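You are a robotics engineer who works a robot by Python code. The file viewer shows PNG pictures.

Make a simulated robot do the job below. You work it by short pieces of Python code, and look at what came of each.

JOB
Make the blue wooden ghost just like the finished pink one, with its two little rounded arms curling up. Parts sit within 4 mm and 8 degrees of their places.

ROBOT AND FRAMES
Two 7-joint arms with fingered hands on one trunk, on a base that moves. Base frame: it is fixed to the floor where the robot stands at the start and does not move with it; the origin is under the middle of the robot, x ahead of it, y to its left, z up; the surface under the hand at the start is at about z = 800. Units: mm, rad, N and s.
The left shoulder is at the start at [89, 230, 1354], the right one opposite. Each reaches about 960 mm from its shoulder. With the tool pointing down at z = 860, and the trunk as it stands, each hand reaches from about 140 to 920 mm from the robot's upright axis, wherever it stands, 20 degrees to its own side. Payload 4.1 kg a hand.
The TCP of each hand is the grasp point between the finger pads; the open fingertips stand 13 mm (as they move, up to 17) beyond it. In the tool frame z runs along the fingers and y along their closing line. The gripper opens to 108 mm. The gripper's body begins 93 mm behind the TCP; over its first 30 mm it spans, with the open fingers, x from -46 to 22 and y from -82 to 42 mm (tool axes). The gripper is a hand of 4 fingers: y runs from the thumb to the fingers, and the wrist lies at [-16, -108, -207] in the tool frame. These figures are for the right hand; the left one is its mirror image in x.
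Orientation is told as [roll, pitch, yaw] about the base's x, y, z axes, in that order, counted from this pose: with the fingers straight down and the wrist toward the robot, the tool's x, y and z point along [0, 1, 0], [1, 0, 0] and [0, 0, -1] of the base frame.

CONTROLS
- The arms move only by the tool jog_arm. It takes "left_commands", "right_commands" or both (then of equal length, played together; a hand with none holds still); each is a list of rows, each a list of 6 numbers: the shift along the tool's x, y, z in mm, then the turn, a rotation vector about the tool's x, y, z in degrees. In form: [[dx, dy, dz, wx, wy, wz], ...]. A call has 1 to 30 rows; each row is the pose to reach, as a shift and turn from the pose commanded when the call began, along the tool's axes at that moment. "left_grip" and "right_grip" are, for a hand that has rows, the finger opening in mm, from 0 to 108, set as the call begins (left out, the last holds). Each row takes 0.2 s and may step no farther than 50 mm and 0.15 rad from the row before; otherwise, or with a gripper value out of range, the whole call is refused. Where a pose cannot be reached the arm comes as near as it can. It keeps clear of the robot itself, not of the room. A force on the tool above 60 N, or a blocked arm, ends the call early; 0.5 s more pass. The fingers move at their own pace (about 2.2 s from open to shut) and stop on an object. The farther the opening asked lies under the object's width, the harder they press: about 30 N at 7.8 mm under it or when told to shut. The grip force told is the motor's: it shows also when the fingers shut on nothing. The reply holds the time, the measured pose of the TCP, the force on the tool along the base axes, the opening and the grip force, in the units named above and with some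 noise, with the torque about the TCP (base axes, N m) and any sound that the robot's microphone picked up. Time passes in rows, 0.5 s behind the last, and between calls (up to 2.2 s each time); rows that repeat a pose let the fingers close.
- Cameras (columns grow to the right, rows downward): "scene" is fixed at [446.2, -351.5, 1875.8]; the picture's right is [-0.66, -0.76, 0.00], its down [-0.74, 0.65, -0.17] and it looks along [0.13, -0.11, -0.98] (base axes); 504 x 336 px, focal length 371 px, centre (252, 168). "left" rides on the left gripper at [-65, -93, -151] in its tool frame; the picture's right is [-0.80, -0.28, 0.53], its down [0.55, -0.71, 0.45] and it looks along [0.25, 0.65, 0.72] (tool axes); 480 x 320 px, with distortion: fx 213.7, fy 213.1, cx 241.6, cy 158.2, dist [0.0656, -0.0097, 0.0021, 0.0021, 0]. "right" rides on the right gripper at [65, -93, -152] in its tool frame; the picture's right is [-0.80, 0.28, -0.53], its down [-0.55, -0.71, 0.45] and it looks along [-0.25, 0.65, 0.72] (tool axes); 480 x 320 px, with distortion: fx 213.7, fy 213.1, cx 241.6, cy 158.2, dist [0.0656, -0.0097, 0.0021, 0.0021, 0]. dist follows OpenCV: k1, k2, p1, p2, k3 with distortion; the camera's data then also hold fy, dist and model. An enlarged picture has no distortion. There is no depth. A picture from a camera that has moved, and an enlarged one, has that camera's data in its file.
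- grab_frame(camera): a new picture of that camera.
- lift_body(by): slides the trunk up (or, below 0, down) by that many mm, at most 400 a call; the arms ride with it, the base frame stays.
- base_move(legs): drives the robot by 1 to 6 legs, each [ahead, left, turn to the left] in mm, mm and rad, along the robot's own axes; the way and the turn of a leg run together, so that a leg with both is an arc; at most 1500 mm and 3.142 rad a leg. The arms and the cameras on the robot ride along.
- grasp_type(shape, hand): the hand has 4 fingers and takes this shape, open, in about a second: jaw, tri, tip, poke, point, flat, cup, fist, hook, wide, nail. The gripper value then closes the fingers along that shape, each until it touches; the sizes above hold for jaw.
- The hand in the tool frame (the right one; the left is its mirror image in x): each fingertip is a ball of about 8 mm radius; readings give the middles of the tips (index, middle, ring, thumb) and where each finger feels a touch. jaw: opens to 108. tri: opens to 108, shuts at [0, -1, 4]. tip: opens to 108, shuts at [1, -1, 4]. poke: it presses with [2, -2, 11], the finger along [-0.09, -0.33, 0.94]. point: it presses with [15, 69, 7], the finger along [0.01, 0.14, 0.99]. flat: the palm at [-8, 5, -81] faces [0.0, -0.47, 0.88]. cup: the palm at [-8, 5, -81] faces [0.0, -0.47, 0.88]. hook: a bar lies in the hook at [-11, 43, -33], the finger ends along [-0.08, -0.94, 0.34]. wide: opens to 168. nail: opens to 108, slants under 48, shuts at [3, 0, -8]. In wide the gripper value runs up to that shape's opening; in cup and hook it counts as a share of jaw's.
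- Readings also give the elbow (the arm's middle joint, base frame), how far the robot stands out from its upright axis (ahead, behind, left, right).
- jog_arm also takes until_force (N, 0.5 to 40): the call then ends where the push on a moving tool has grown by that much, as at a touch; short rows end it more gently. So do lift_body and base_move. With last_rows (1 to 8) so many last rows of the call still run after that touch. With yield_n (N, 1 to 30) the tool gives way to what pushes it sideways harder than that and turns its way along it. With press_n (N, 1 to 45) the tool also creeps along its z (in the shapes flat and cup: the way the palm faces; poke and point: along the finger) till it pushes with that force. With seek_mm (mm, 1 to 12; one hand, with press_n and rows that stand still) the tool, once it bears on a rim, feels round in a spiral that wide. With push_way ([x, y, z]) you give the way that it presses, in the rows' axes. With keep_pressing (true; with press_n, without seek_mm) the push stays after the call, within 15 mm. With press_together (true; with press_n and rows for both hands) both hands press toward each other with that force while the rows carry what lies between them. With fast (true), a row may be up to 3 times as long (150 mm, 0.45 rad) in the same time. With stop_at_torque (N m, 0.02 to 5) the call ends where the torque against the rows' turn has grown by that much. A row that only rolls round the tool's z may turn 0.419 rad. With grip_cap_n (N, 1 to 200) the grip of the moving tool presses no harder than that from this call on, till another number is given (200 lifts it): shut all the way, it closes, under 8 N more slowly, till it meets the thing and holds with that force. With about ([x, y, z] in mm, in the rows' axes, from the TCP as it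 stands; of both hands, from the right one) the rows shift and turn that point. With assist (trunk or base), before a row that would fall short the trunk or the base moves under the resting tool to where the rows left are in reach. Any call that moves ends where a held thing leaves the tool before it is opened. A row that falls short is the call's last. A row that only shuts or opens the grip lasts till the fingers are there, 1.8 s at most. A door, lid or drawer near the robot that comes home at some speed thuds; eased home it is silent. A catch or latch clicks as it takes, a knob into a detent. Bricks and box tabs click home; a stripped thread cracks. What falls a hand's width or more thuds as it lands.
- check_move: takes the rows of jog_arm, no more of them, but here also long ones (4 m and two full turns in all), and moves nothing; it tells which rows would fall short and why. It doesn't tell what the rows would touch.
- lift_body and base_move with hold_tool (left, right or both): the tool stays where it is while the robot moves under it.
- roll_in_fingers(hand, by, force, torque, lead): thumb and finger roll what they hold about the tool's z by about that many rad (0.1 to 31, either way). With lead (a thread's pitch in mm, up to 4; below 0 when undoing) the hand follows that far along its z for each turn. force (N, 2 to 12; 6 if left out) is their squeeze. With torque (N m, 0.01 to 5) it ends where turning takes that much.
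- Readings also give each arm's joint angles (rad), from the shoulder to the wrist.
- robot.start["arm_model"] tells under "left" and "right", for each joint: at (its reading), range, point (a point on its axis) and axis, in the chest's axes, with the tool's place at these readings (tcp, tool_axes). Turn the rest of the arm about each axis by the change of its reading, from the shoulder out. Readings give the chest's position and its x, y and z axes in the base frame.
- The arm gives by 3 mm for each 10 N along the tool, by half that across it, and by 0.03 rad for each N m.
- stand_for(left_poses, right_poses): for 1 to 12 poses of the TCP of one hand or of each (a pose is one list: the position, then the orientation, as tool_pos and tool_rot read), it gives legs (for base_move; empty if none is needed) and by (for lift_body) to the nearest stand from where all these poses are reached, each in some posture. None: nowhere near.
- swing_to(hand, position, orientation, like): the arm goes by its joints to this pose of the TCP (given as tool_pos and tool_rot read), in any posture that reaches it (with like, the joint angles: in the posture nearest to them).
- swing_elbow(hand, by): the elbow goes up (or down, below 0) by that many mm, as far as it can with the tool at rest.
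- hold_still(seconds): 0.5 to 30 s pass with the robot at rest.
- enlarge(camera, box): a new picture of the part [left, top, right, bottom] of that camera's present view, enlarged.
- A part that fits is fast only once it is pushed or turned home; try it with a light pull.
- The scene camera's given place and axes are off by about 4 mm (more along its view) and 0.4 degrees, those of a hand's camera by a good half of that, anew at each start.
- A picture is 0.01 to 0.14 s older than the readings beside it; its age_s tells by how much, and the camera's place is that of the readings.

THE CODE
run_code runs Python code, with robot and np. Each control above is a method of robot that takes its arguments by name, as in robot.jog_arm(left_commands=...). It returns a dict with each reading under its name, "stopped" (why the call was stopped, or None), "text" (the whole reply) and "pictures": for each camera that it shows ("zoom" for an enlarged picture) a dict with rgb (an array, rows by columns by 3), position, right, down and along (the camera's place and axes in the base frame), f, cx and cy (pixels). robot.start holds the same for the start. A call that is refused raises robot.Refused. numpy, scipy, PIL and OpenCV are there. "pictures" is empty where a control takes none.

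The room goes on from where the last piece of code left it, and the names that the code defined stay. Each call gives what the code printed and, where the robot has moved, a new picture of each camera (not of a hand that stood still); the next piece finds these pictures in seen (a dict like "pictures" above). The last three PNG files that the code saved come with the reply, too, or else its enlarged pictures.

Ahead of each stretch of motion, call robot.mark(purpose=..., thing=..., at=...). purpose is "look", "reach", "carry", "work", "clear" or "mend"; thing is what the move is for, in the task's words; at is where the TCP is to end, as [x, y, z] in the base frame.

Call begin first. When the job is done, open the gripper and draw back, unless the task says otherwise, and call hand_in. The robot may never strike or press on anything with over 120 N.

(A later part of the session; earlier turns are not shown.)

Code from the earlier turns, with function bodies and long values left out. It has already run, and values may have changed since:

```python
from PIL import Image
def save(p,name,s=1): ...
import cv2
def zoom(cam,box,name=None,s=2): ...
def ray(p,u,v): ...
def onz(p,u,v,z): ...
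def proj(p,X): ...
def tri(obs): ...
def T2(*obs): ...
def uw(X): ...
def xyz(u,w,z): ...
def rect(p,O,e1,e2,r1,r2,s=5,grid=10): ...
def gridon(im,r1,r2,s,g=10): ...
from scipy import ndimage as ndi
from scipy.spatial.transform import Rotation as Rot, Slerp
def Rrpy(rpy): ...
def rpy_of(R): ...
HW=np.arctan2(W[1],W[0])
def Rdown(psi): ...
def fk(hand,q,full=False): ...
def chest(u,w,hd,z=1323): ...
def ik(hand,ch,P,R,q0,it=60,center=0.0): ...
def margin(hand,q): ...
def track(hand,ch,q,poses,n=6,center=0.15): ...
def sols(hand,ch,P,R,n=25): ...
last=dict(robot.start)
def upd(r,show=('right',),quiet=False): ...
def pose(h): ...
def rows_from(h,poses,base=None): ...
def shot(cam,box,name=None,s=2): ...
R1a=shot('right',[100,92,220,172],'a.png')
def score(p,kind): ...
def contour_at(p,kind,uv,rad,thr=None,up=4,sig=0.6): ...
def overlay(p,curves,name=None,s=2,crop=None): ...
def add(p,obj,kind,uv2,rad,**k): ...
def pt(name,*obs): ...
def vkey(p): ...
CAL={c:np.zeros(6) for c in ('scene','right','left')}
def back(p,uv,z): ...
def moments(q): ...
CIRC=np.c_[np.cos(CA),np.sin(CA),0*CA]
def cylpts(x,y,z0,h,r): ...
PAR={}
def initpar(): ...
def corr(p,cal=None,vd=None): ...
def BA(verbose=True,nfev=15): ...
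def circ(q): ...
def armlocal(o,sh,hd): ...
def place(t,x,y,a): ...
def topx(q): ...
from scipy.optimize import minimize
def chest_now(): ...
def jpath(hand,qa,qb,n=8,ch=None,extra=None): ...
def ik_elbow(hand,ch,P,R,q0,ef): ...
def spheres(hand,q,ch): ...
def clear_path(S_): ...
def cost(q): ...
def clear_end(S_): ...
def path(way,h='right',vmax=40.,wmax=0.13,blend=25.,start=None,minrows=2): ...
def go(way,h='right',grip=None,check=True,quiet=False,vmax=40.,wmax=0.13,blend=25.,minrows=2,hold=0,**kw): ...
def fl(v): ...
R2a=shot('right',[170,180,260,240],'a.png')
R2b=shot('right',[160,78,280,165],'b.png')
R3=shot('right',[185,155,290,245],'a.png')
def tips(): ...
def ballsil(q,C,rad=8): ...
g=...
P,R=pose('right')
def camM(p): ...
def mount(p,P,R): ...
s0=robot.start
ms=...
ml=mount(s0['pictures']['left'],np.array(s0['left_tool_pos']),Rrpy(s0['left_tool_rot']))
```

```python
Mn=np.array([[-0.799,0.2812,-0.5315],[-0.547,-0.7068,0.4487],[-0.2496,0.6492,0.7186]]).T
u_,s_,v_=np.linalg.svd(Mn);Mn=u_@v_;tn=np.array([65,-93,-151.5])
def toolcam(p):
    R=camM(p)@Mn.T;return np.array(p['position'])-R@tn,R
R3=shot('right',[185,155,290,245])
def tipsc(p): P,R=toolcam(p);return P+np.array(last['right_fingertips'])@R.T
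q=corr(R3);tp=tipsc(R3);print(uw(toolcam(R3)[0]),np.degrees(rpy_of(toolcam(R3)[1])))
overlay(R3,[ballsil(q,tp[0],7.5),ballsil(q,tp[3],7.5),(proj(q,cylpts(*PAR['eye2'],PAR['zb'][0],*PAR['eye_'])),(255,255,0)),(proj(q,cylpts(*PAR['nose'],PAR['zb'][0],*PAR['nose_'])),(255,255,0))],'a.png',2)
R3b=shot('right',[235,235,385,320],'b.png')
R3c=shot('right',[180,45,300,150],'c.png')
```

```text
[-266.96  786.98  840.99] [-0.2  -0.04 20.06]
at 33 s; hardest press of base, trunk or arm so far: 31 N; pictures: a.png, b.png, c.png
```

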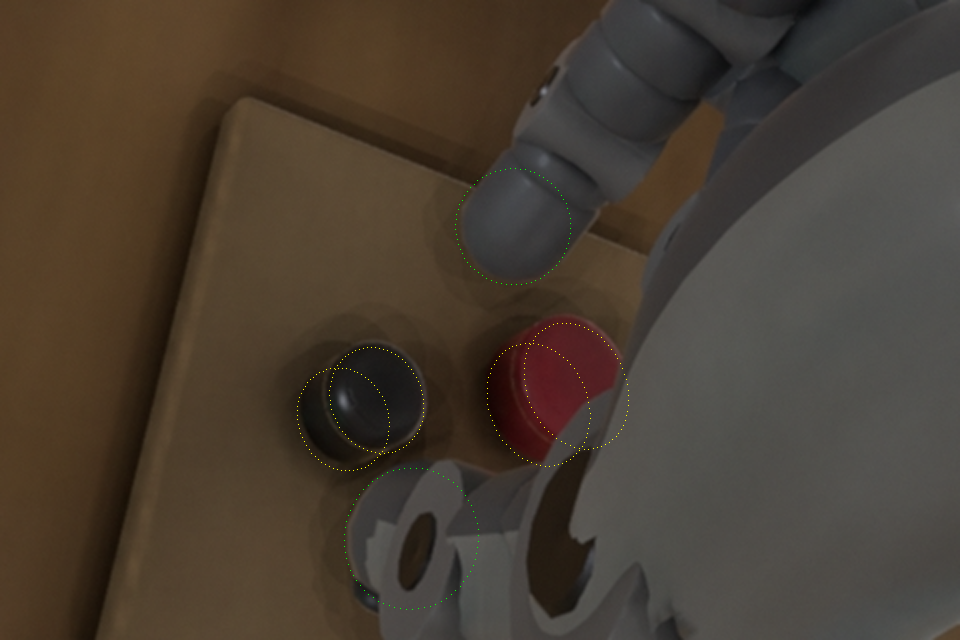

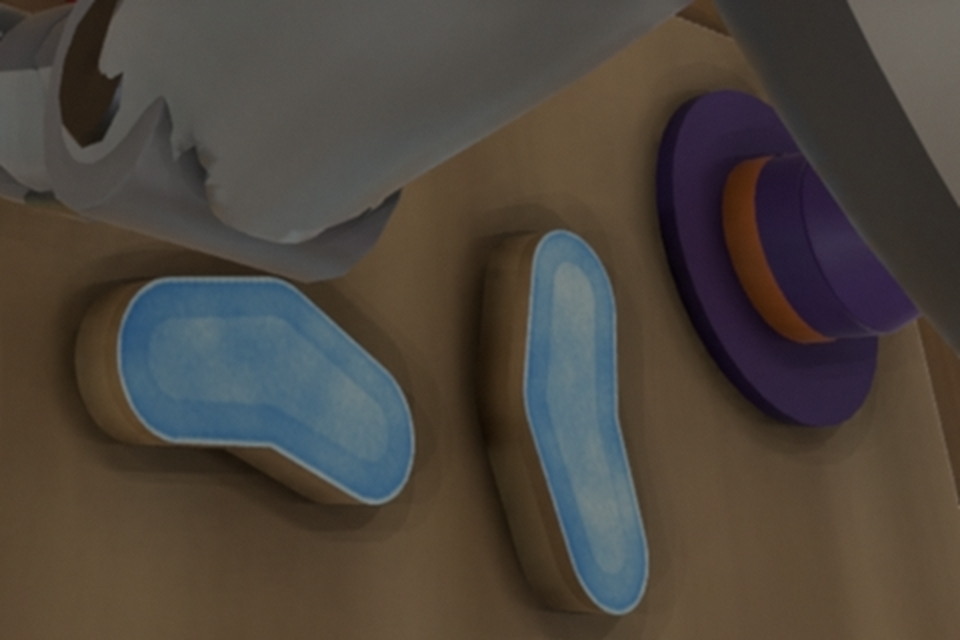

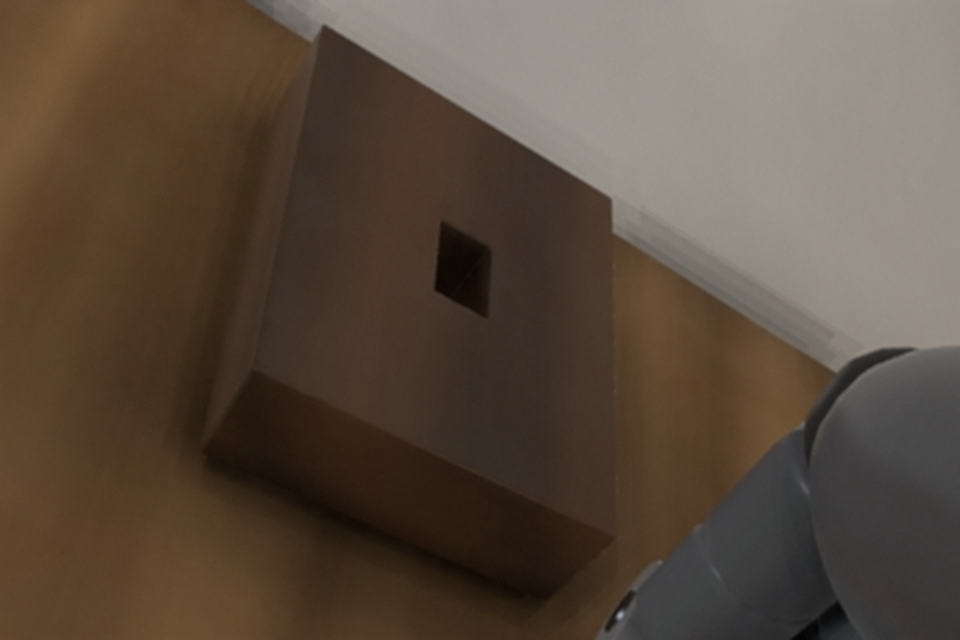

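```python
add(R3b,'arm2','blue',(260,365),110);add(R3b,'arm1','blue',(580,420),110)
pt('A',(R3c,323,25));pt('B',(R3c,612,198));pt('C',(R3c,615,537));pt('D',(R3c,254,368));pt('Db',(R3c,202,451))
pt('s1',(R3c,441,220));pt('s2',(R3c,492,248));pt('s3',(R3c,489,318));pt('s4',(R3c,434,291))
BA(1)
def now():
    p=dict(robot.grab_frame(camera='right')['pictures']['right']);return toolcam(p)
def goc(way,grip=None,**kw):
    """way in camera-true coordinates; carried over to the reading frame by the present offset"""
    Pc,Rc=now();P,R=pose('right');dR=R@Rc.T
    return go([(np.asarray(p)+(P-Pc),dR@r) for p,r in way],grip=grip,**kw)
def rel(poses):
    return rows_from('right',poses,now())
def show(r):
    Pc,Rc=now();e=np.degrees(rpy_of(Rc));print('   cam-tool uwz',uw(Pc),'rp',e[:2],'psi %.2f'%((e[2]-np.degrees(HW)+180)%360-180),'tips',r['right_fingertips'][0],r['right_fingertips'][3])
R_=Rdown(75);G=np.r_[PAR['eye2'],0]-R_@[-0.2,-1.6,0];zb_=PAR['zb'][0]
Pc,Rc=now();print(uw(Pc),uw(G))
zsq=[Pc[2]-4,zb_+21,zb_+17,zb_+15]+list(zb_+np.arange(14,7.5,-0.75))
rows=rel([(G+[0,0,z],R_) for z in zsq])
r=upd(robot.jog_arm(right_commands=rows,until_force=2.0));show(r)
```

```text
cost 63.60965153617889 595
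scene [-1.34  3.81 -3.92 -4.09 -4.88  3.33] +- [2.97 3.22 2.3  2.93 2.73 2.96]
right [-0.7  -0.96  0.58  2.38  6.97 -0.39] +- [1.4  1.35 1.97 1.75 1.52 1.68]
left [-0.23 -0.59  1.24  1.34 -2.76  2.62] +- [1.46 1.48 1.85 2.13 2.55 1.93]
odo [-2.44 -4.31  0.02 -0.09 -0.09  4.69] +- [1.47 2.01 0.2  0.49 0.46 2.52]
left [ 469.6  -72.4 1190.4] [ 0.07 -0.08 -0.08  0.52  0.59 -0.23]
left [ 549.5 -425.5 1218.6] [-0.07  0.07  0.09 -0.41 -0.84  0.44]
right [ 289.1 -362.  1197.6] [-0.08 -0.06  0.    0.26 -0.6  -0.38]
right [ 324.5 -673.9 1200.2] [ 0.12  0.05  0.07 -0.24  0.86 -0.75]
right [ 552.5 -465.7 1053. ] [ 0.04 -0.27  0.09  0.77  0.1   0.29]
right [ 556.4 -467.   992.2] [-0.09  0.26 -0.16 -0.58  0.08  0.82]
zb [810.46] +- [2.16]
zbody [823.58] +- [2.15]
zarm [820.75] +- [2.14]
peg [4.74 2.63] +- [0.24 0.04]
eye_ [9.38 6.88] +- [0.54 0.11]
nose_ [9.63 8.99] +- [0.67 0.15]
pAL [-149.7   903.67] [] +- [1.9  1.56]
pAR [-101.87  900.3 ] [] +- [1.85 1.55]
pN [-126.3   878.93] [] +- [1.83 1.51]
pEL [-141.98  855.94] [] +- [1.8  1.47]
pER [-114.05  854.11] [] +- [1.78 1.47]
body [-127.22  896.71] [ 26.15  34.85 -10.93] +- [1.88 1.55 0.12]
arm1 [-222.1   908.49] [11.39  8.32  3.76] +- [1.96 1.57 0.07]
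arm2 [-218.76  845.01] [ 7.38 12.21 -3.25] +- [1.84 1.47 0.07]
nose [-276.61  814.83] [] +- [1.85 1.46]
eye2 [-266.39  784.16] [] +- [1.79 1.41]
eye1 [-278.51  883.87] [] +- [1.98 1.56]
Db [-369.54  740.37] [804.49] +- [1.85 1.45 2.19]
s1 [-436.24  771.13] [830.14] +- [1.97 1.54 2.13]
hattip [-256.19  978.48] [868.96] +- [2.12 1.7  2.13]
big: [(('scene', 'body'), 2.1), (('right', 'body'), 2.1)]
[-266.96  786.98  840.99] [-267.99  784.38    0.  ]
t 35.4 stopped: stopped in row 10 (right hand): the force on the tool changed by as much as was asked; the commanded pose now lies on the row's line, as far along as the tool got
  right uwz [-269.02  783.77  820.3 ] rp [-0.06  0.06] psi 74.8 F [ 0.25 -0.17  0.8 ] M [0.01 0.   0.02] w 27.4 gf 0.0
   q [ 1.2   0.95 -1.81  1.99  0.33 -0.73  1.46] elb [ 121.  889. 1184.]
  extra {"right joints allow a turn about the tool's z of": [2.094, -6.283], 'hardest press of base, trunk or arm so far': '31 N', 'stops so far': 2, 'stopped in row 10 (right hand)': "the force on the tool changed by as much as was asked; the commanded pose now lies on the row's line, as far along as the tool got"}
   cam-tool uwz [-268.56  783.93  821.05] rp [-0.17 -0.03] psi 74.95 tips [0.0, 19.9, 3.2] [-0.8, -23.6, 3.2]
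at 35 s; hardest press of base, trunk or arm so far: 31 N; pictures: scene, right
```

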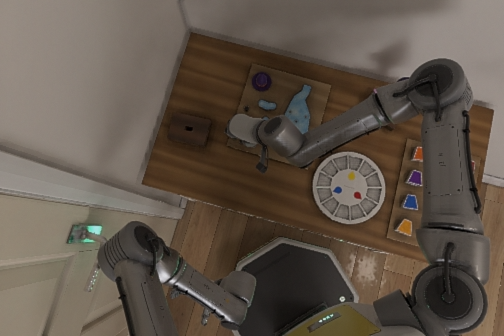

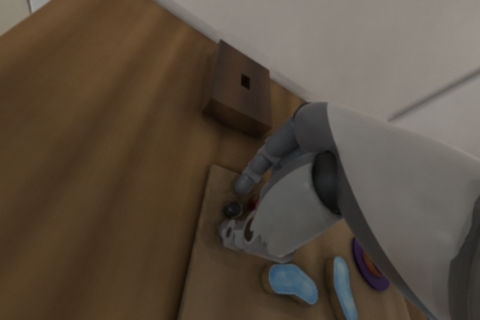

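```python
def look(name='a.png',box=(195,165,285,235),extra=(),s=2):
    z=shot('right',box);q=corr(z);tp=tipsc(z)
    overlay(z,[ballsil(q,tp[0],7.5),ballsil(q,tp[3],7.5)]+[(proj(q,X),(255,255,0)) for X in extra],name,s);return z
z=look('a.png',extra=[cylpts(*PAR['eye2'],PAR['zb'][0],*PAR['eye_'])])
r=upd(robot.jog_arm(right_commands=[[0,0,-0.4,0,0,0]]*4,right_grip=0.0,grip_cap_n=15));show(r)
print(r['text'])
z=look('b.png',extra=[cylpts(*PAR['eye2'],PAR['zb'][0],*PAR['eye_'])])
```

```text
t 36.7 stopped: None
  right uwz [-268.97  783.86  820.5 ] rp [-0.06  0.06] psi 74.8 F [-0.01  0.86  2.3 ] M [-0.04 -0.01 -0.03] w 11.0 gf 14.7
   q [ 1.2   0.95 -1.81  1.99  0.33 -0.73  1.46] elb [ 121.  889. 1184.]
  extra {'left_mean force': [-0.3, -0.15, -0.22], 'right_mean force': [0.63, 0.08, 1.1], 'right_touch': [[0.9, 6.2, 4.5], None, None, [1.7, -8.4, 4.9]], "right joints allow a turn about the tool's z of": [2.094, -6.283], 'hardest press of base, trunk or arm so far': '31 N', 'stops so far': 2}
   cam-tool uwz [-268.59  783.95  821.28] rp [-0.17 -0.05] psi 74.94 tips [1.8, 10.5, 4.1] [-0.4, -12.9, 3.3]
t: 36.7
left_tool_pos: [395.4, -56.7, 680.4]
left_tool_rot: [0.94, 0.287, 0.154]
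left_wrist_force: [0.5, 0.3, 0.5]
left_mean force: [-0.3, -0.15, -0.22]
left_moment: [-0.04, 0.02, 0.01]
left_gripper_width: 107.3
left_grasp_force: 0.0
left_shape: jaw
left_fingertips: [[-9.0, 61.1, 4.1], [10.5, 61.5, 3.9], [28.4, 62.0, -0.1], [6.9, -60.6, 2.5]]
left_joint angles: [1.239, 0.199, -2.525, 2.161, 1.075, -1.602, 2.48]
left_elbow: [576.3, -122.8, 1082.6]
right_tool_pos: [666.2, -492.9, 820.5]
right_tool_rot: [-0.001, 0.001, 0.338]
right_wrist_force: [0.5, -0.7, 2.3]
right_mean force: [0.63, 0.08, 1.1]
right_moment: [0.03, 0.03, -0.03]
right_gripper_width: 11.0
right_grasp_force: 14.7
right_shape: tip
right_fingertips: [[1.8, 10.5, 4.1], [-7.9, -3.8, -54.0], [-27.3, -8.7, -62.3], [-0.4, -12.9, 3.3]]
right_touch: [[0.9, 6.2, 4.5], -, -, [1.7, -8.4, 4.9]]
right_joint angles: [1.204, 0.951, -1.815, 1.993, 0.333, -0.733, 1.463]
right_elbow: [404.7, -800.8, 1184.4]
right joints allow a turn about the tool's z of: [2.094, -6.283]
trunk travel left (down, up): [-734.0, 206.0]
robot x, y, heading: [101.8, -265.8, -0.178]
stands out: [650.0, 289.0, 309.0, 552.0]
chest position: [107.0, -270.9, 1227.5]
chest axes: [[0.9847, -0.174, -0.0038], [0.174, 0.9847, 0.0008], [0.0036, -0.0015, 1.0]]
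hardest press of base, trunk or arm so far: 31 N
stops so far: 2
at 37 s; hardest press of base, trunk or arm so far: 31 N; pictures: scene, right, a.png, b.png
```

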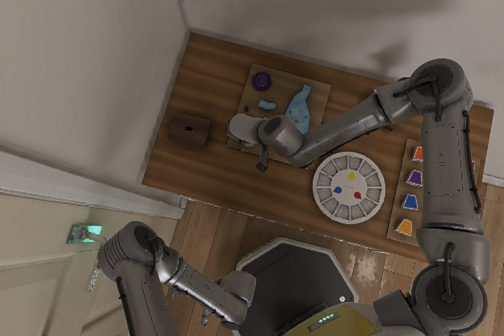

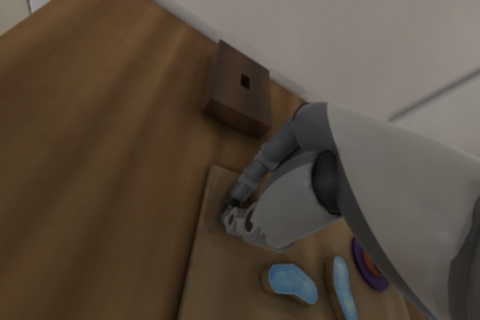

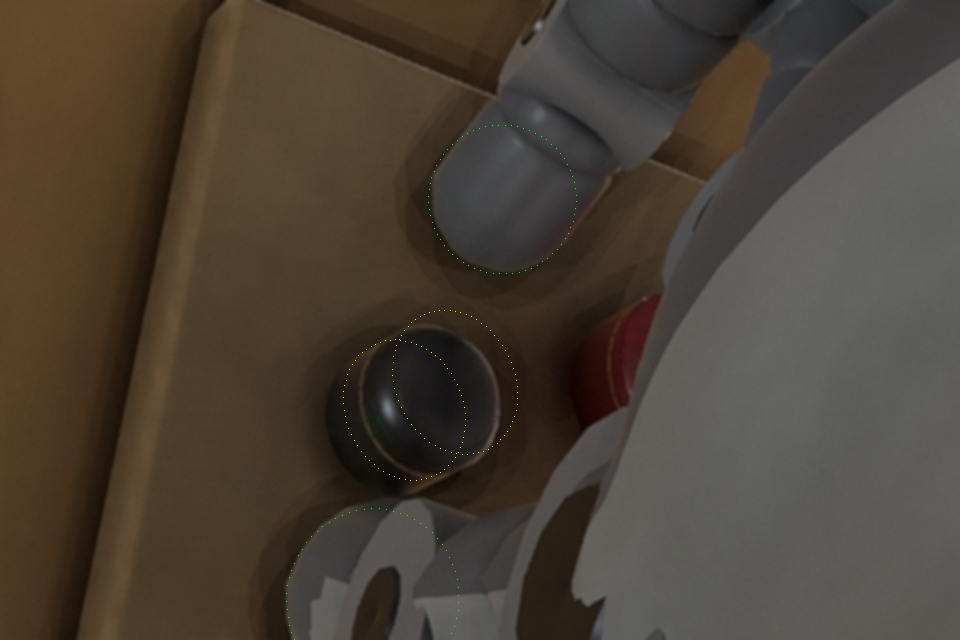

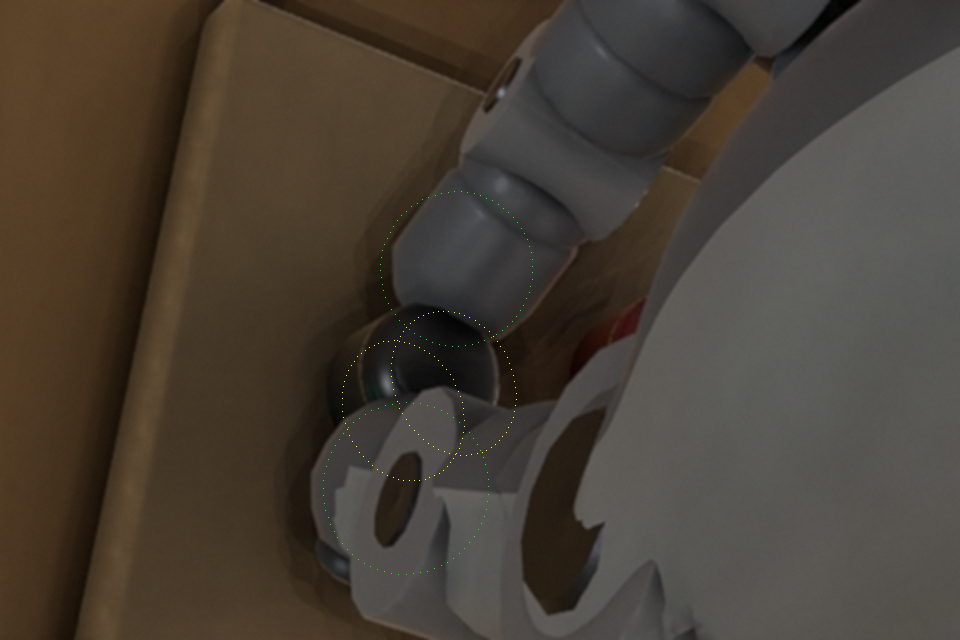

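```python
R4b=shot('right',[255,240,405,320],'b.png')
R4c=shot('right',[185,35,305,150],'c.png')
def fromtool(p,P=None,R=None):
    if P is None: P,R=p['tool']
    q=dict(p);q['position']=P+R@tn;q['right'],q['down'],q['along']=(R@Mn).T;return q
for nm,p in (('R3',R3c),('R4',R4c),('R2',R2b),('R1',R1a)):
    P,R=p['tool'];Pc,Rc=toolcam(p);print(nm,uw(Pc-P),1000*uw(Rot.from_matrix(Rc@R.T).as_rotvec()))
q=corr(R4c)
print([ (n,(proj(q,PAR[n])*2).round()) for n in ('A','B','C','D','Db','s1','s2','s3','s4')])
for o,uv in (('arm2',(260,365)),('arm1',(580,420))):
    X=np.r_[PAR[o][:2],PAR['zarm']];c=contour_at(R4b,'blue',proj(corr(R4b),X),110)
    print(o,uw(np.r_[moments(back(corr(R4b),c,PAR['zarm'][0])[:,:2])[:2]-PAR[o][:2],0]))
```

```text
R3 [-1.44 -0.45  2.09] [ 2.07 -1.96  3.19]
R4 [0.38 0.1  0.78] [2.37 1.34 2.41]
R2 [-0.49  0.41  1.33] [ 3.01 -1.28  1.81]
R1 [-1.89 -1.74  0.27] [ 2.67 -0.43  2.23]
[('A', array([350.,  16.])), ('B', array([622., 187.])), ('C', array([643., 506.])), ('D', array([300., 338.])), ('Db', array([243., 422.])), ('s1', array([466., 202.])), ('s2', array([515., 230.])), ('s3', array([514., 297.])), ('s4', array([463., 269.]))]
arm2 [ 1.45 -2.41  0.  ]
arm1 [ 1.18 -2.89  0.  ]
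at 37 s; hardest press of base, trunk or arm so far: 31 N; pictures: b.png, c.png
```

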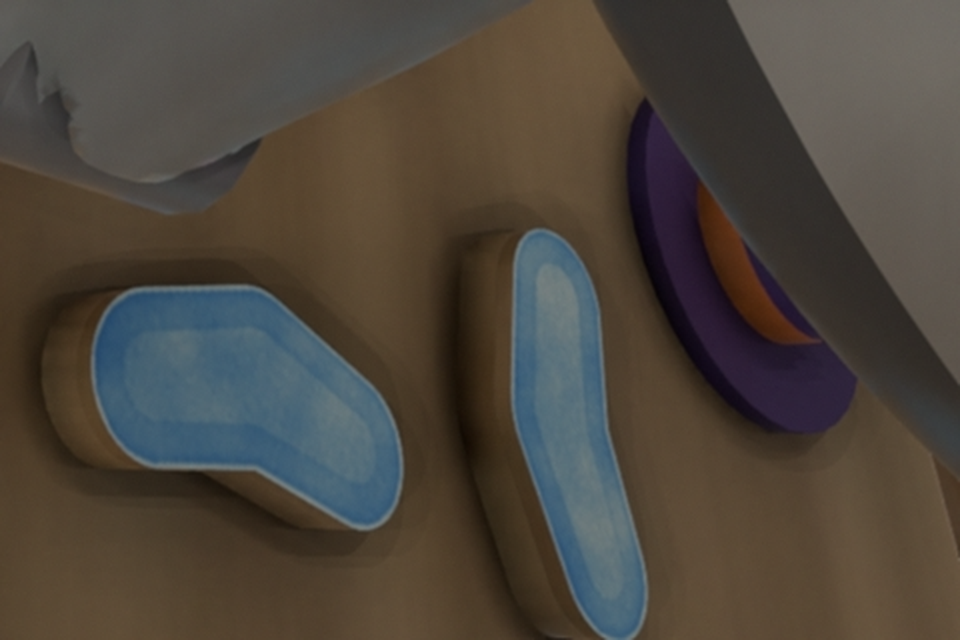

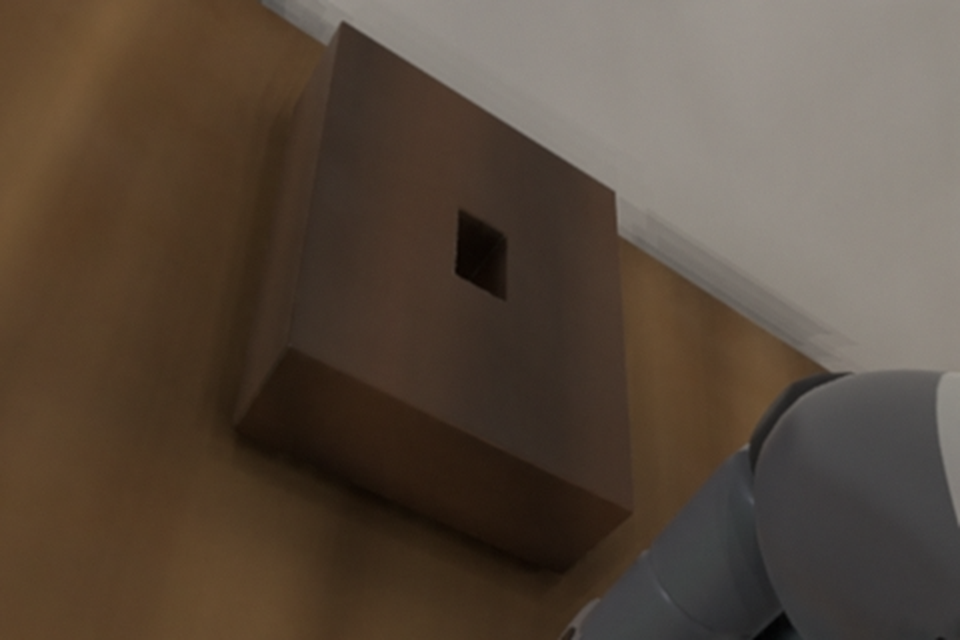

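```python
add(R4b,'arm2','blue',(240,380),110)
pt('A',(R4c,343,20));pt('B',(R4c,615,191));pt('C',(R4c,633,511));pt('D',(R4c,289,346));pt('Db',(R4c,234,428))
pt('s1',(R4c,458,207));pt('s2',(R4c,507,235));pt('s3',(R4c,507,301));pt('s4',(R4c,454,274))
VSIG=np.array([1,1,1,2.5,2.5,2.5])
BA(1)
def toolfit(p):
    """tool pose of a view after its own correction (mount error left out)"""
    return toolcam(corr(p,{c:np.zeros(6) for c in CAL}))
for nm,p in (('R1',R1a),('R2',R2b),('R3',R3c),('R4',R4c)):
    P,R=p['tool'];Pc,Rc=toolcam(p);Pf_,Rf=toolfit(p);print(nm,'fit-cam',uw(Pf_-Pc),1000*uw(Rot.from_matrix(Rf@Rc.T).as_rotvec()),'fit-reading',uw(Pf_-P),1000*uw(Rot.from_matrix(Rf@R.T).as_rotvec()))
z=shot('right',[195,165,285,235]);q=corr(z)
overlay(z,[(proj(q,cylpts(*PAR['eye2'],PAR['zb'][0],*PAR['eye_'])),(255,255,0)),(proj(q,cylpts(*PAR['nose'],PAR['zb'][0],*PAR['nose_'])),(255,255,0))],'a.png',2);Z4=z
```

```text
cost 61.53442244192446 624
scene [-1.63  3.29 -3.32 -5.17 -3.61  1.77] +- [3.05 3.33 2.8  3.11 2.85 3.27]
right [-0.08 -0.69  0.25  1.51  5.24 -0.83] +- [1.55 1.53 2.1  2.03 2.   2.08]
left [ 0.63 -0.59  0.92 -0.19 -1.68  1.81] +- [1.61 1.6  2.   2.43 2.7  2.41]
odo [-1.97 -4.   -0.   -0.03  0.01  4.04] +- [2.   2.49 0.2  0.49 0.48 2.99]
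left [ 469.6  -72.4 1190.4] [ 0.33 -0.1  -0.04  0.27  0.59 -0.19]
left [ 549.5 -425.5 1218.6] [-0.2  -0.02  0.14 -0.37 -1.47  1.11]
right [ 289.1 -362.  1197.6] [-0.02 -0.09  0.06  0.06 -0.25 -1.18]
right [ 324.5 -673.9 1200.2] [ 0.18  0.15  0.4   0.09  1.4  -1.38]
right [ 552.5 -465.7 1053. ] [-0.38 -0.15 -0.02  0.27 -0.23  0.53]
right [ 556.3 -462.6  972.5] [ 0.96 -0.75  0.03  0.51  1.01  0.29]
right [ 556.4 -467.   992.2] [-0.71  0.68 -0.45 -0.18  0.28  1.28]
zb [810.39] +- [2.39]
zbody [823.56] +- [2.36]
zarm [820.69] +- [2.35]
peg [4.74 2.62] +- [0.24 0.04]
eye_ [9.39 6.87] +- [0.54 0.11]
nose_ [9.66 8.98] +- [0.67 0.15]
pAL [-148.8   903.45] [] +- [2.09 1.85]
pAR [-101.    900.14] [] +- [2.04 1.88]
pN [-125.41  878.76] [] +- [2.02 1.82]
pEL [-141.05  855.76] [] +- [1.99 1.76]
pER [-113.15  853.97] [] +- [1.96 1.78]
body [-126.33  896.51] [ 26.14  34.81 -10.92] +- [2.06 1.86 0.14]
arm1 [-221.12  908.16] [11.36  8.32  3.76] +- [2.18 1.84 0.08]
arm2 [-217.76  844.76] [ 7.38 12.2  -3.25] +- [2.05 1.72 0.06]
nose [-275.56  814.54] [] +- [2.08 1.68]
eye2 [-265.34  783.9 ] [] +- [2.01 1.64]
eye1 [-277.47  883.5 ] [] +- [2.22 1.8 ]
Db [-368.3   740.04] [804.54] +- [2.12 1.66 2.43]
s1 [-434.93  770.72] [830.12] +- [2.28 1.74 2.36]
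hattip [-255.31  978.12] [868.77] +- [2.35 1.96 2.3 ]
big: [(('scene', 'body'), 2.1), (('right', 'body'), 2.1)]
R1 fit-cam [ 0.18  0.62 -0.1 ] [ 1.68 -0.95  0.41] fit-reading [-1.71 -1.12  0.17] [ 4.35 -1.39  2.64]
R2 fit-cam [-0.13 -0.44 -0.13] [-0.5   0.37 -0.13] fit-reading [-0.62 -0.03  1.19] [ 2.5  -0.91  1.68]
R3 fit-cam [ 0.89 -0.53 -0.37] [-0.48  0.47 -1.14] fit-reading [-0.54 -0.98  1.71] [ 1.58 -1.49  2.06]
R4 fit-cam [-0.8   0.69  0.95] [ 0.63  0.9  -0.39] fit-reading [-0.42  0.78  1.72] [3.01 2.23 2.02]
at 37 s; hardest press of base, trunk or arm so far: 31 N; pictures: a.png
```

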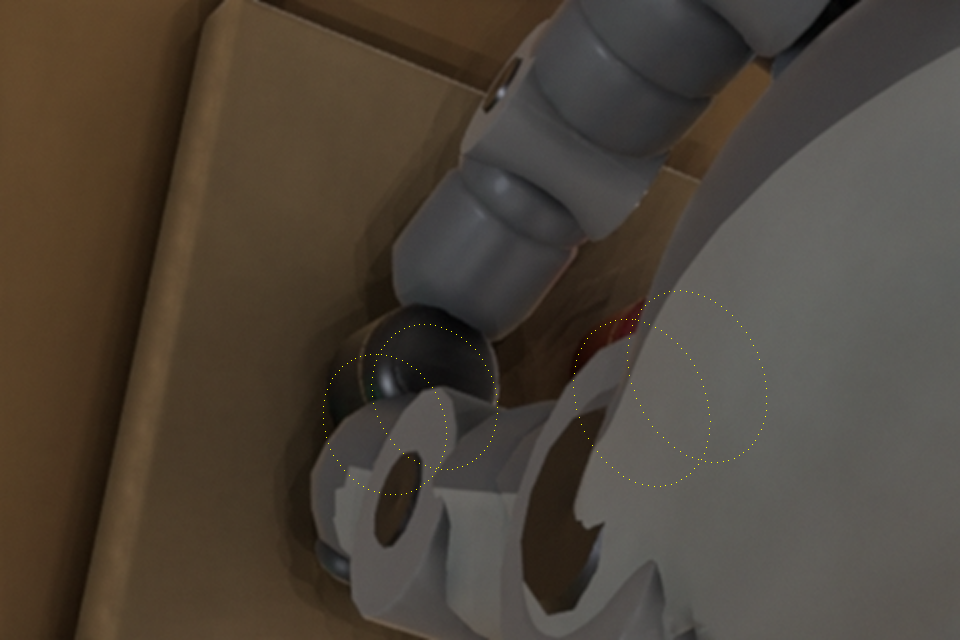

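```python
def ridgefit(z,X0,R0t,rad,h,mask=None,ch='rim'):
    """fit centre (tool x,y) of a light rim circle; X0 bottom centre in world"""
    q=corr(z);a=cv2.GaussianBlur(np.asarray(z['rgb']).astype(np.float32),(0,0),0.8)
    s=a[...,0]+a[...,1];rd=s-cv2.GaussianBlur(s,(0,0),2.5);rd=np.clip(rd,-6,12)
    best=[]
    def f(d):
        uv=proj(q,CIRC*rad+X0+[d[0],d[1],h])
        v=ndi.map_coordinates(rd,[uv[:,1]-.5,uv[:,0]-.5],order=1)
        return -(v if mask is None else v*mask(uv*2)).sum()
    g=np.arange(-3,3.01,0.25);c=np.array([[f((x,y)) for y in g] for x in g]);i,j=np.unravel_index(c.argmin(),c.shape)
    s_=minimize(f,[g[i],g[j]],method='Nelder-Mead',options=dict(xatol=0.01,initial_simplex=np.array([g[i],g[j]])+[[0,0],[.2,0],[0,.2]]))
    return X0+[s_.x[0],s_.x[1],0],s_.fun
X0=np.r_[PAR['eye2'],PAR['zb']]
for rad in (6.7,6.9,7.1):
  print(rad,[ (h,round(ridgefit(R3,X0,None,rad,h)[1]),uw(ridgefit(R3,X0,None,rad,h)[0]-X0)[:2]) for h in (6,7,8)])
Xe,f_=ridgefit(Z4,X0,None,6.9,7,mask=lambda uv:(uv[:,1]<395)&~((uv[:,0]>400)&(uv[:,0]<490)&(uv[:,1]<345)))
def intool(z,X):
    P,R=toolfit(z);return (np.asarray(X)-P)@R
print(uw(Xe),f_,'bottom centre in tool',intool(Z4,Xe))
def eyepts(X,rad=6.9,h=7): return np.vstack([CIRC*rad+X,CIRC*rad+X+[0,0,h]])
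im=overlay(Z4,[(proj(corr(Z4),eyepts(Xe)),(255,255,0))],None,4)
im0=overlay(R3,[(proj(corr(R3),eyepts(X0)),(255,255,0))],None,4)
Image.fromarray(np.hstack([im[500:1050,550:1100],im0[550:1100,450:1000]])).save('a.png')
```

```text
6.7 [(6, -345, array([-1.75,  1.95])), (7, -334, array([-1.29,  1.46])), (8, -324, array([-0.79,  0.94]))]
6.9 [(6, -330, array([-1.44,  1.58])), (7, -339, array([-1.02,  1.06])), (8, -346, array([-0.56,  0.56]))]
7.1 [(6, -369, array([-1.27,  1.38])), (7, -397, array([-0.23,  0.24])), (8, -429, array([ 0.08, -0.15]))]
[-267.68  783.69  810.39] -198.19509887695312 bottom centre in tool [ 0.51 -1.92 11.83]
at 37 s; hardest press of base, trunk or arm so far: 31 N; pictures: a.png
```

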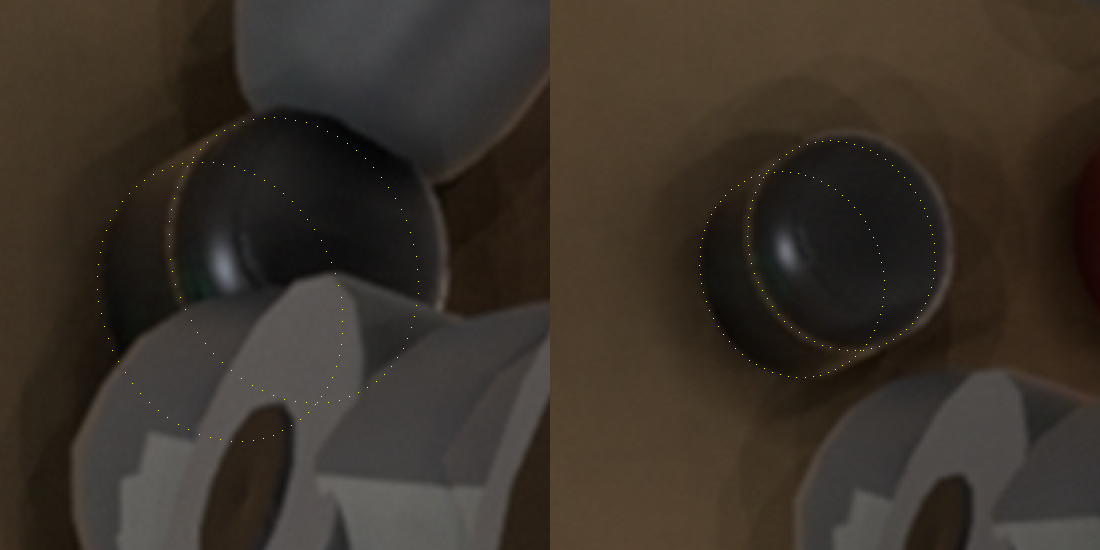

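```python
held=np.array([0.5,-1.6,11.8])
Pc,Rc=now();R_=Rdown(55);pegtop=PAR['zbody'][0]+PAR['peg'][0]
Tg=np.r_[PAR['pER'],pegtop]-R_@held
robot.mark(purpose='carry',thing='eye',at=fl(Tg-[0,0,4.7]))
r=goc([(Pc+[0,0,45],Rc),(Tg+[0,0,32],R_),(Tg+[0,0,22],R_)],vmax=30,blend=18);show(r);print(r.get('right_touch'))
H1=shot('right',[195,165,285,235]);H1w=shot('right',[150,130,330,290],'b.png')
def tool2w(z,x):
    P,R=toolfit(z);return P+np.asarray(x)@R.T
def pegs(): return [cylpts(*PAR[n],PAR['zbody'][0],*PAR['peg']) for n in ('pER','pEL','pN','pAL','pAR')]
q=corr(H1)
overlay(H1,[(proj(q,eyepts(tool2w(H1,held))),(255,255,0))]+[proj(q,X) for X in pegs()],'a.png',2);
```

```text
t 37.9 stopped: stopped in row 4 (right hand): the held thing left the tool; the commanded pose is now the measured one
  right uwz [-267.87  783.34  845.7 ] rp [0.11 0.06] psi 74.6 F [-0.64 -0.41  0.1 ] M [-0.01 -0.    0.01] w 0.0 gf 6.1
   q [ 1.24  0.98 -1.8   2.05  0.38 -0.76  1.45] elb [ 127.  892. 1202.]
  extra {"right joints allow a turn about the tool's z of": [1.92, -6.283], 'hardest press of base, trunk or arm so far': '31 N', 'stops so far': 2, 'stopped in row 4 (right hand)': 'the held thing left the tool; the commanded pose is now the measured one'}
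   cam-tool uwz [-267.8   783.95  846.92] rp [-0.05 -0.04] psi 74.56 tips [-0.1, 7.0, 4.6] [0.7, -7.4, 4.0]
None
at 38 s; hardest press of base, trunk or arm so far: 31 N; pictures: scene, right, b.png, a.png
```

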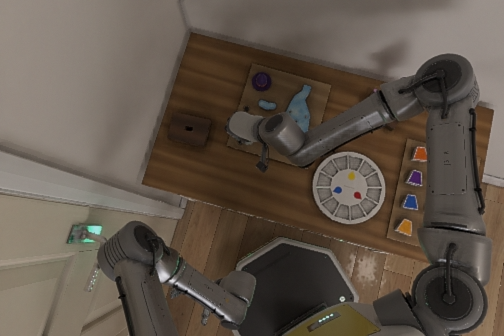

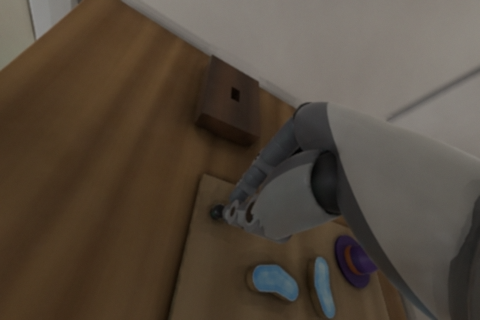

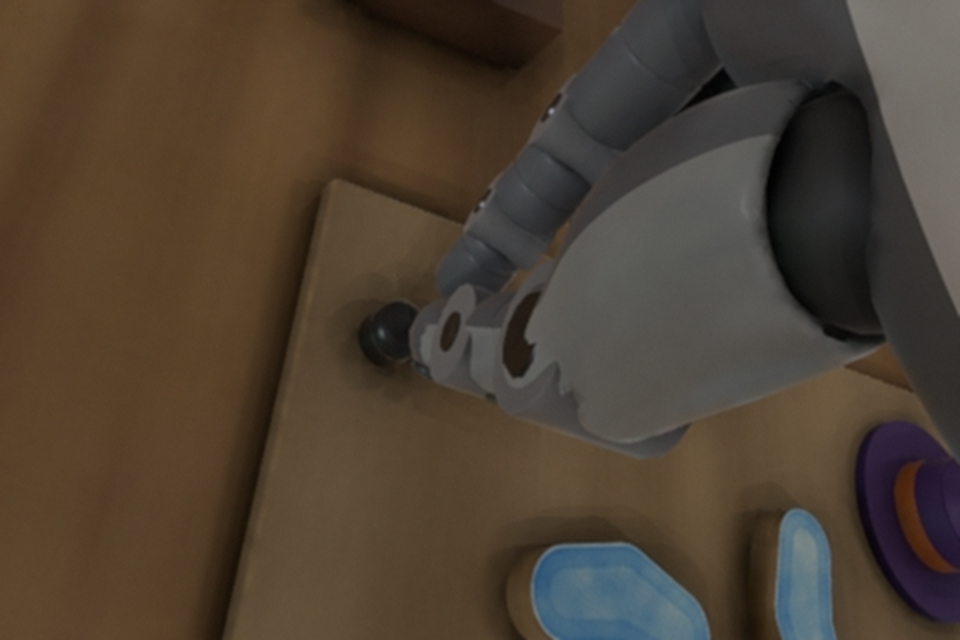

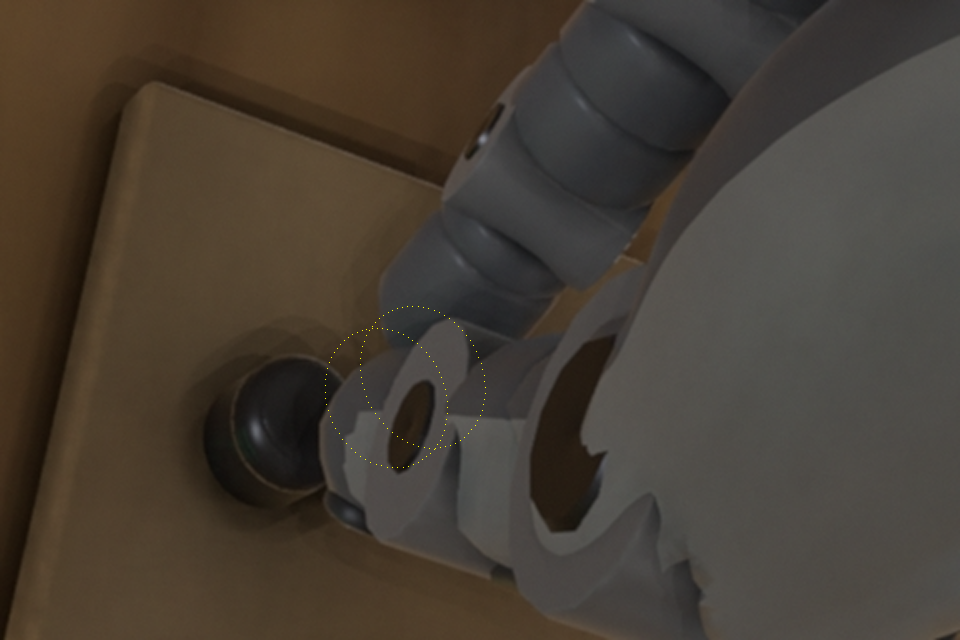

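```python
Xe,f_=ridgefit(H1,np.r_[PAR['eye2'],PAR['zb']]+[1.5,1.5,0],None,6.9,7,mask=lambda uv:(uv[:,0]<275)|((uv[:,1]>470)&(uv[:,0]<315)))
print(uw(Xe),f_)
robot.mark(purpose='mend',thing='eye',at=fl(Xe+[0,0,8]))
r=upd(robot.grasp_type(shape='nail',hand='right'));print(r['right_fingertips'])
Pc,Rc=now();R_=Rdown(75)
rows=rel([(np.r_[Xe[:2],z]-R_@[2,-0.5,0],R_) for z in (845,842,839,837,836,836,836,836)])
r=upd(robot.jog_arm(right_commands=rows,right_grip=24.0));show(r)
Z5=look('a.png',extra=[eyepts(Xe)])
zsN=zoom('scene',[215,105,285,160],'b.png')
```

```text
[-268.12  781.49  810.39] -409.9930419921875
t 38.8 stopped: None
  right uwz [-266.62  782.85  846.  ] rp [ 0.11 -0.06] psi 74.6 F [-0.13  0.7  -0.1 ] M [ 0.02 -0.03  0.07] w 100.6 gf 0.1
   q [ 1.24  0.98 -1.8   2.05  0.38 -0.76  1.45] elb [ 127.  891. 1199.]
  extra {'hardest press of base, trunk or arm so far': '31 N', 'stops so far': 2}
[[0.8, 58.0, 3.8], [-8.2, -3.3, -51.7], [-27.3, -7.8, -60.2], [-7.1, -58.6, 1.8]]
t 40.9 stopped: None
  right uwz [-267.86  783.7   835.5 ] rp [ 0.11 -0.11] psi 74.9 F [ 0.41 -0.28  0.  ] M [0.   0.   0.02] w 25.8 gf 4.5
   q [ 1.22  0.97 -1.8   2.03  0.37 -0.75  1.44] elb [ 128.  891. 1193.]
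  extra {'left_mean force': [-0.07, 0.34, 0.33], 'right_mean force': [0.04, 0.17, 0.21], "right joints allow a turn about the tool's z of": [2.094, -6.283], 'hardest press of base, trunk or arm so far': '31 N', 'stops so far': 2}
   cam-tool uwz [-266.82  783.57  835.53] rp [ 0.06 -0.06] psi 74.95 tips [2.3, 17.8, -7.8] [0.2, -22.6, -8.9]
at 41 s; hardest press of base, trunk or arm so far: 31 N; pictures: scene, right, a.png, b.png
```

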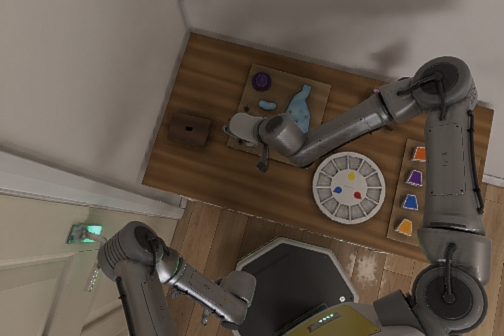

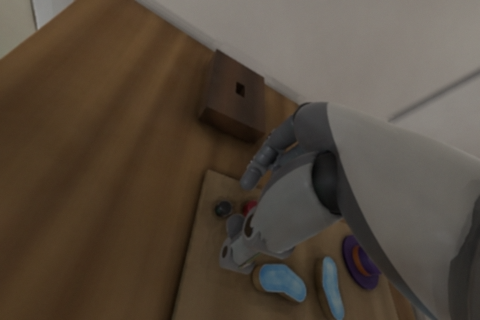

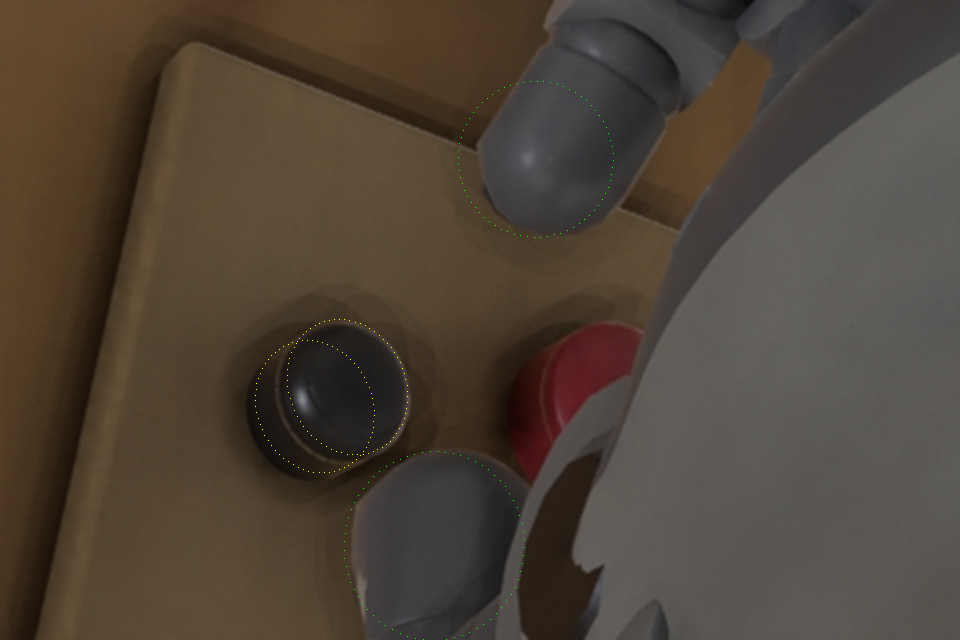

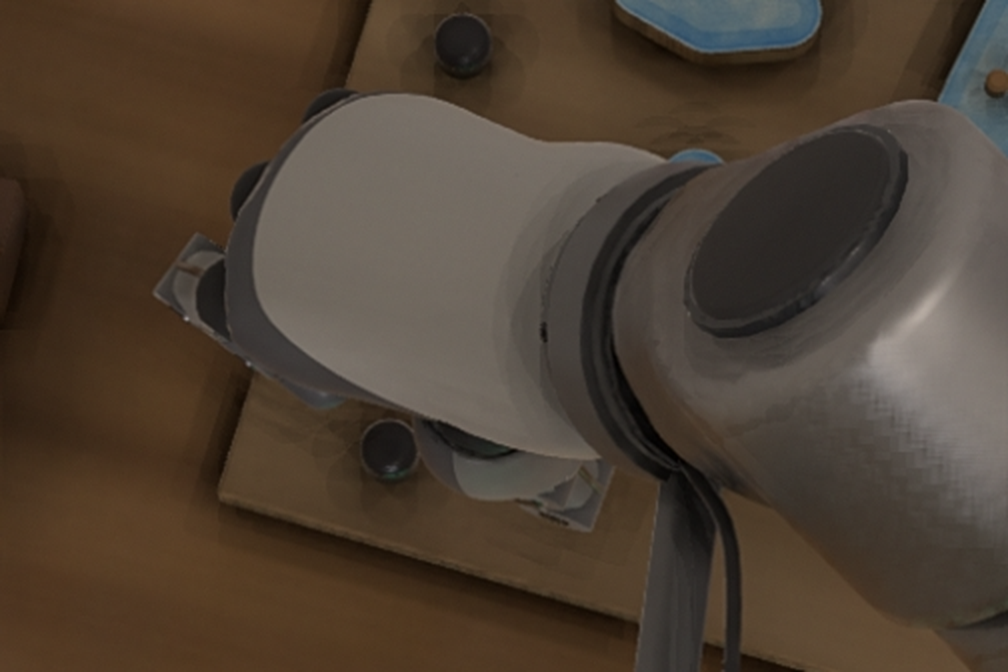

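```python
def rimfit(z,X0,rad=6.9,h=7,extra=None):
    q=corr(z);v=(q['position']-X0)[:2];v/=np.linalg.norm(v)
    near=(CIRC[:,:2]@v>-0.15).astype(float)
    return ridgefit(z,X0,None,rad,h,mask=lambda uv:near*(1 if extra is None else extra(uv)))
Xe,f_=rimfit(Z5,Xe);print(uw(Xe),f_,intool(Z5,Xe))
overlay(Z5,[(proj(corr(Z5),eyepts(Xe)),(255,255,0))],'c.png',2)
PINCH=np.array([1.3,-1.7,0])
Pc,Rc=toolfit(Z5);G=np.r_[Xe[:2],0]-R_@PINCH
rows=rows_from('right',[(G+[0,0,z],R_) for z in (833,827,821,817,816)],(Pc,Rc))
r=upd(robot.jog_arm(right_commands=rows,until_force=3));show(r)
Z6=look('a.png',extra=[eyepts(Xe)])
X6,f_=rimfit(Z6,Xe);print(f_,intool(Z6,X6))
```

```text
[-266.98  780.45  810.39] -434.52557134628296 [ 3.03 -0.68 25.14]
t 42.3 stopped: None
  right uwz [-269.75  781.84  815.7 ] rp [0.11 0.  ] psi 74.9 F [ 1.15  0.79 -0.4 ] M [0.01 0.04 0.01] w 24.7 gf 0.0
   q [ 1.18  0.94 -1.79  1.99  0.33 -0.74  1.44] elb [ 122.  886. 1174.]
  extra {"right joints allow a turn about the tool's z of": [2.094, -6.283], 'hardest press of base, trunk or arm so far': '31 N', 'stops so far': 2}
   cam-tool uwz [-270.88  783.09  816.68] rp [0.03 0.05] psi 75.00 tips [1.0, 20.7, -6.6] [-0.1, -20.3, -9.5]
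-409.4819830060005 [ 0.77 -1.78  6.29]
at 42 s; hardest press of base, trunk or arm so far: 31 N; pictures: scene, right, c.png, a.png
```

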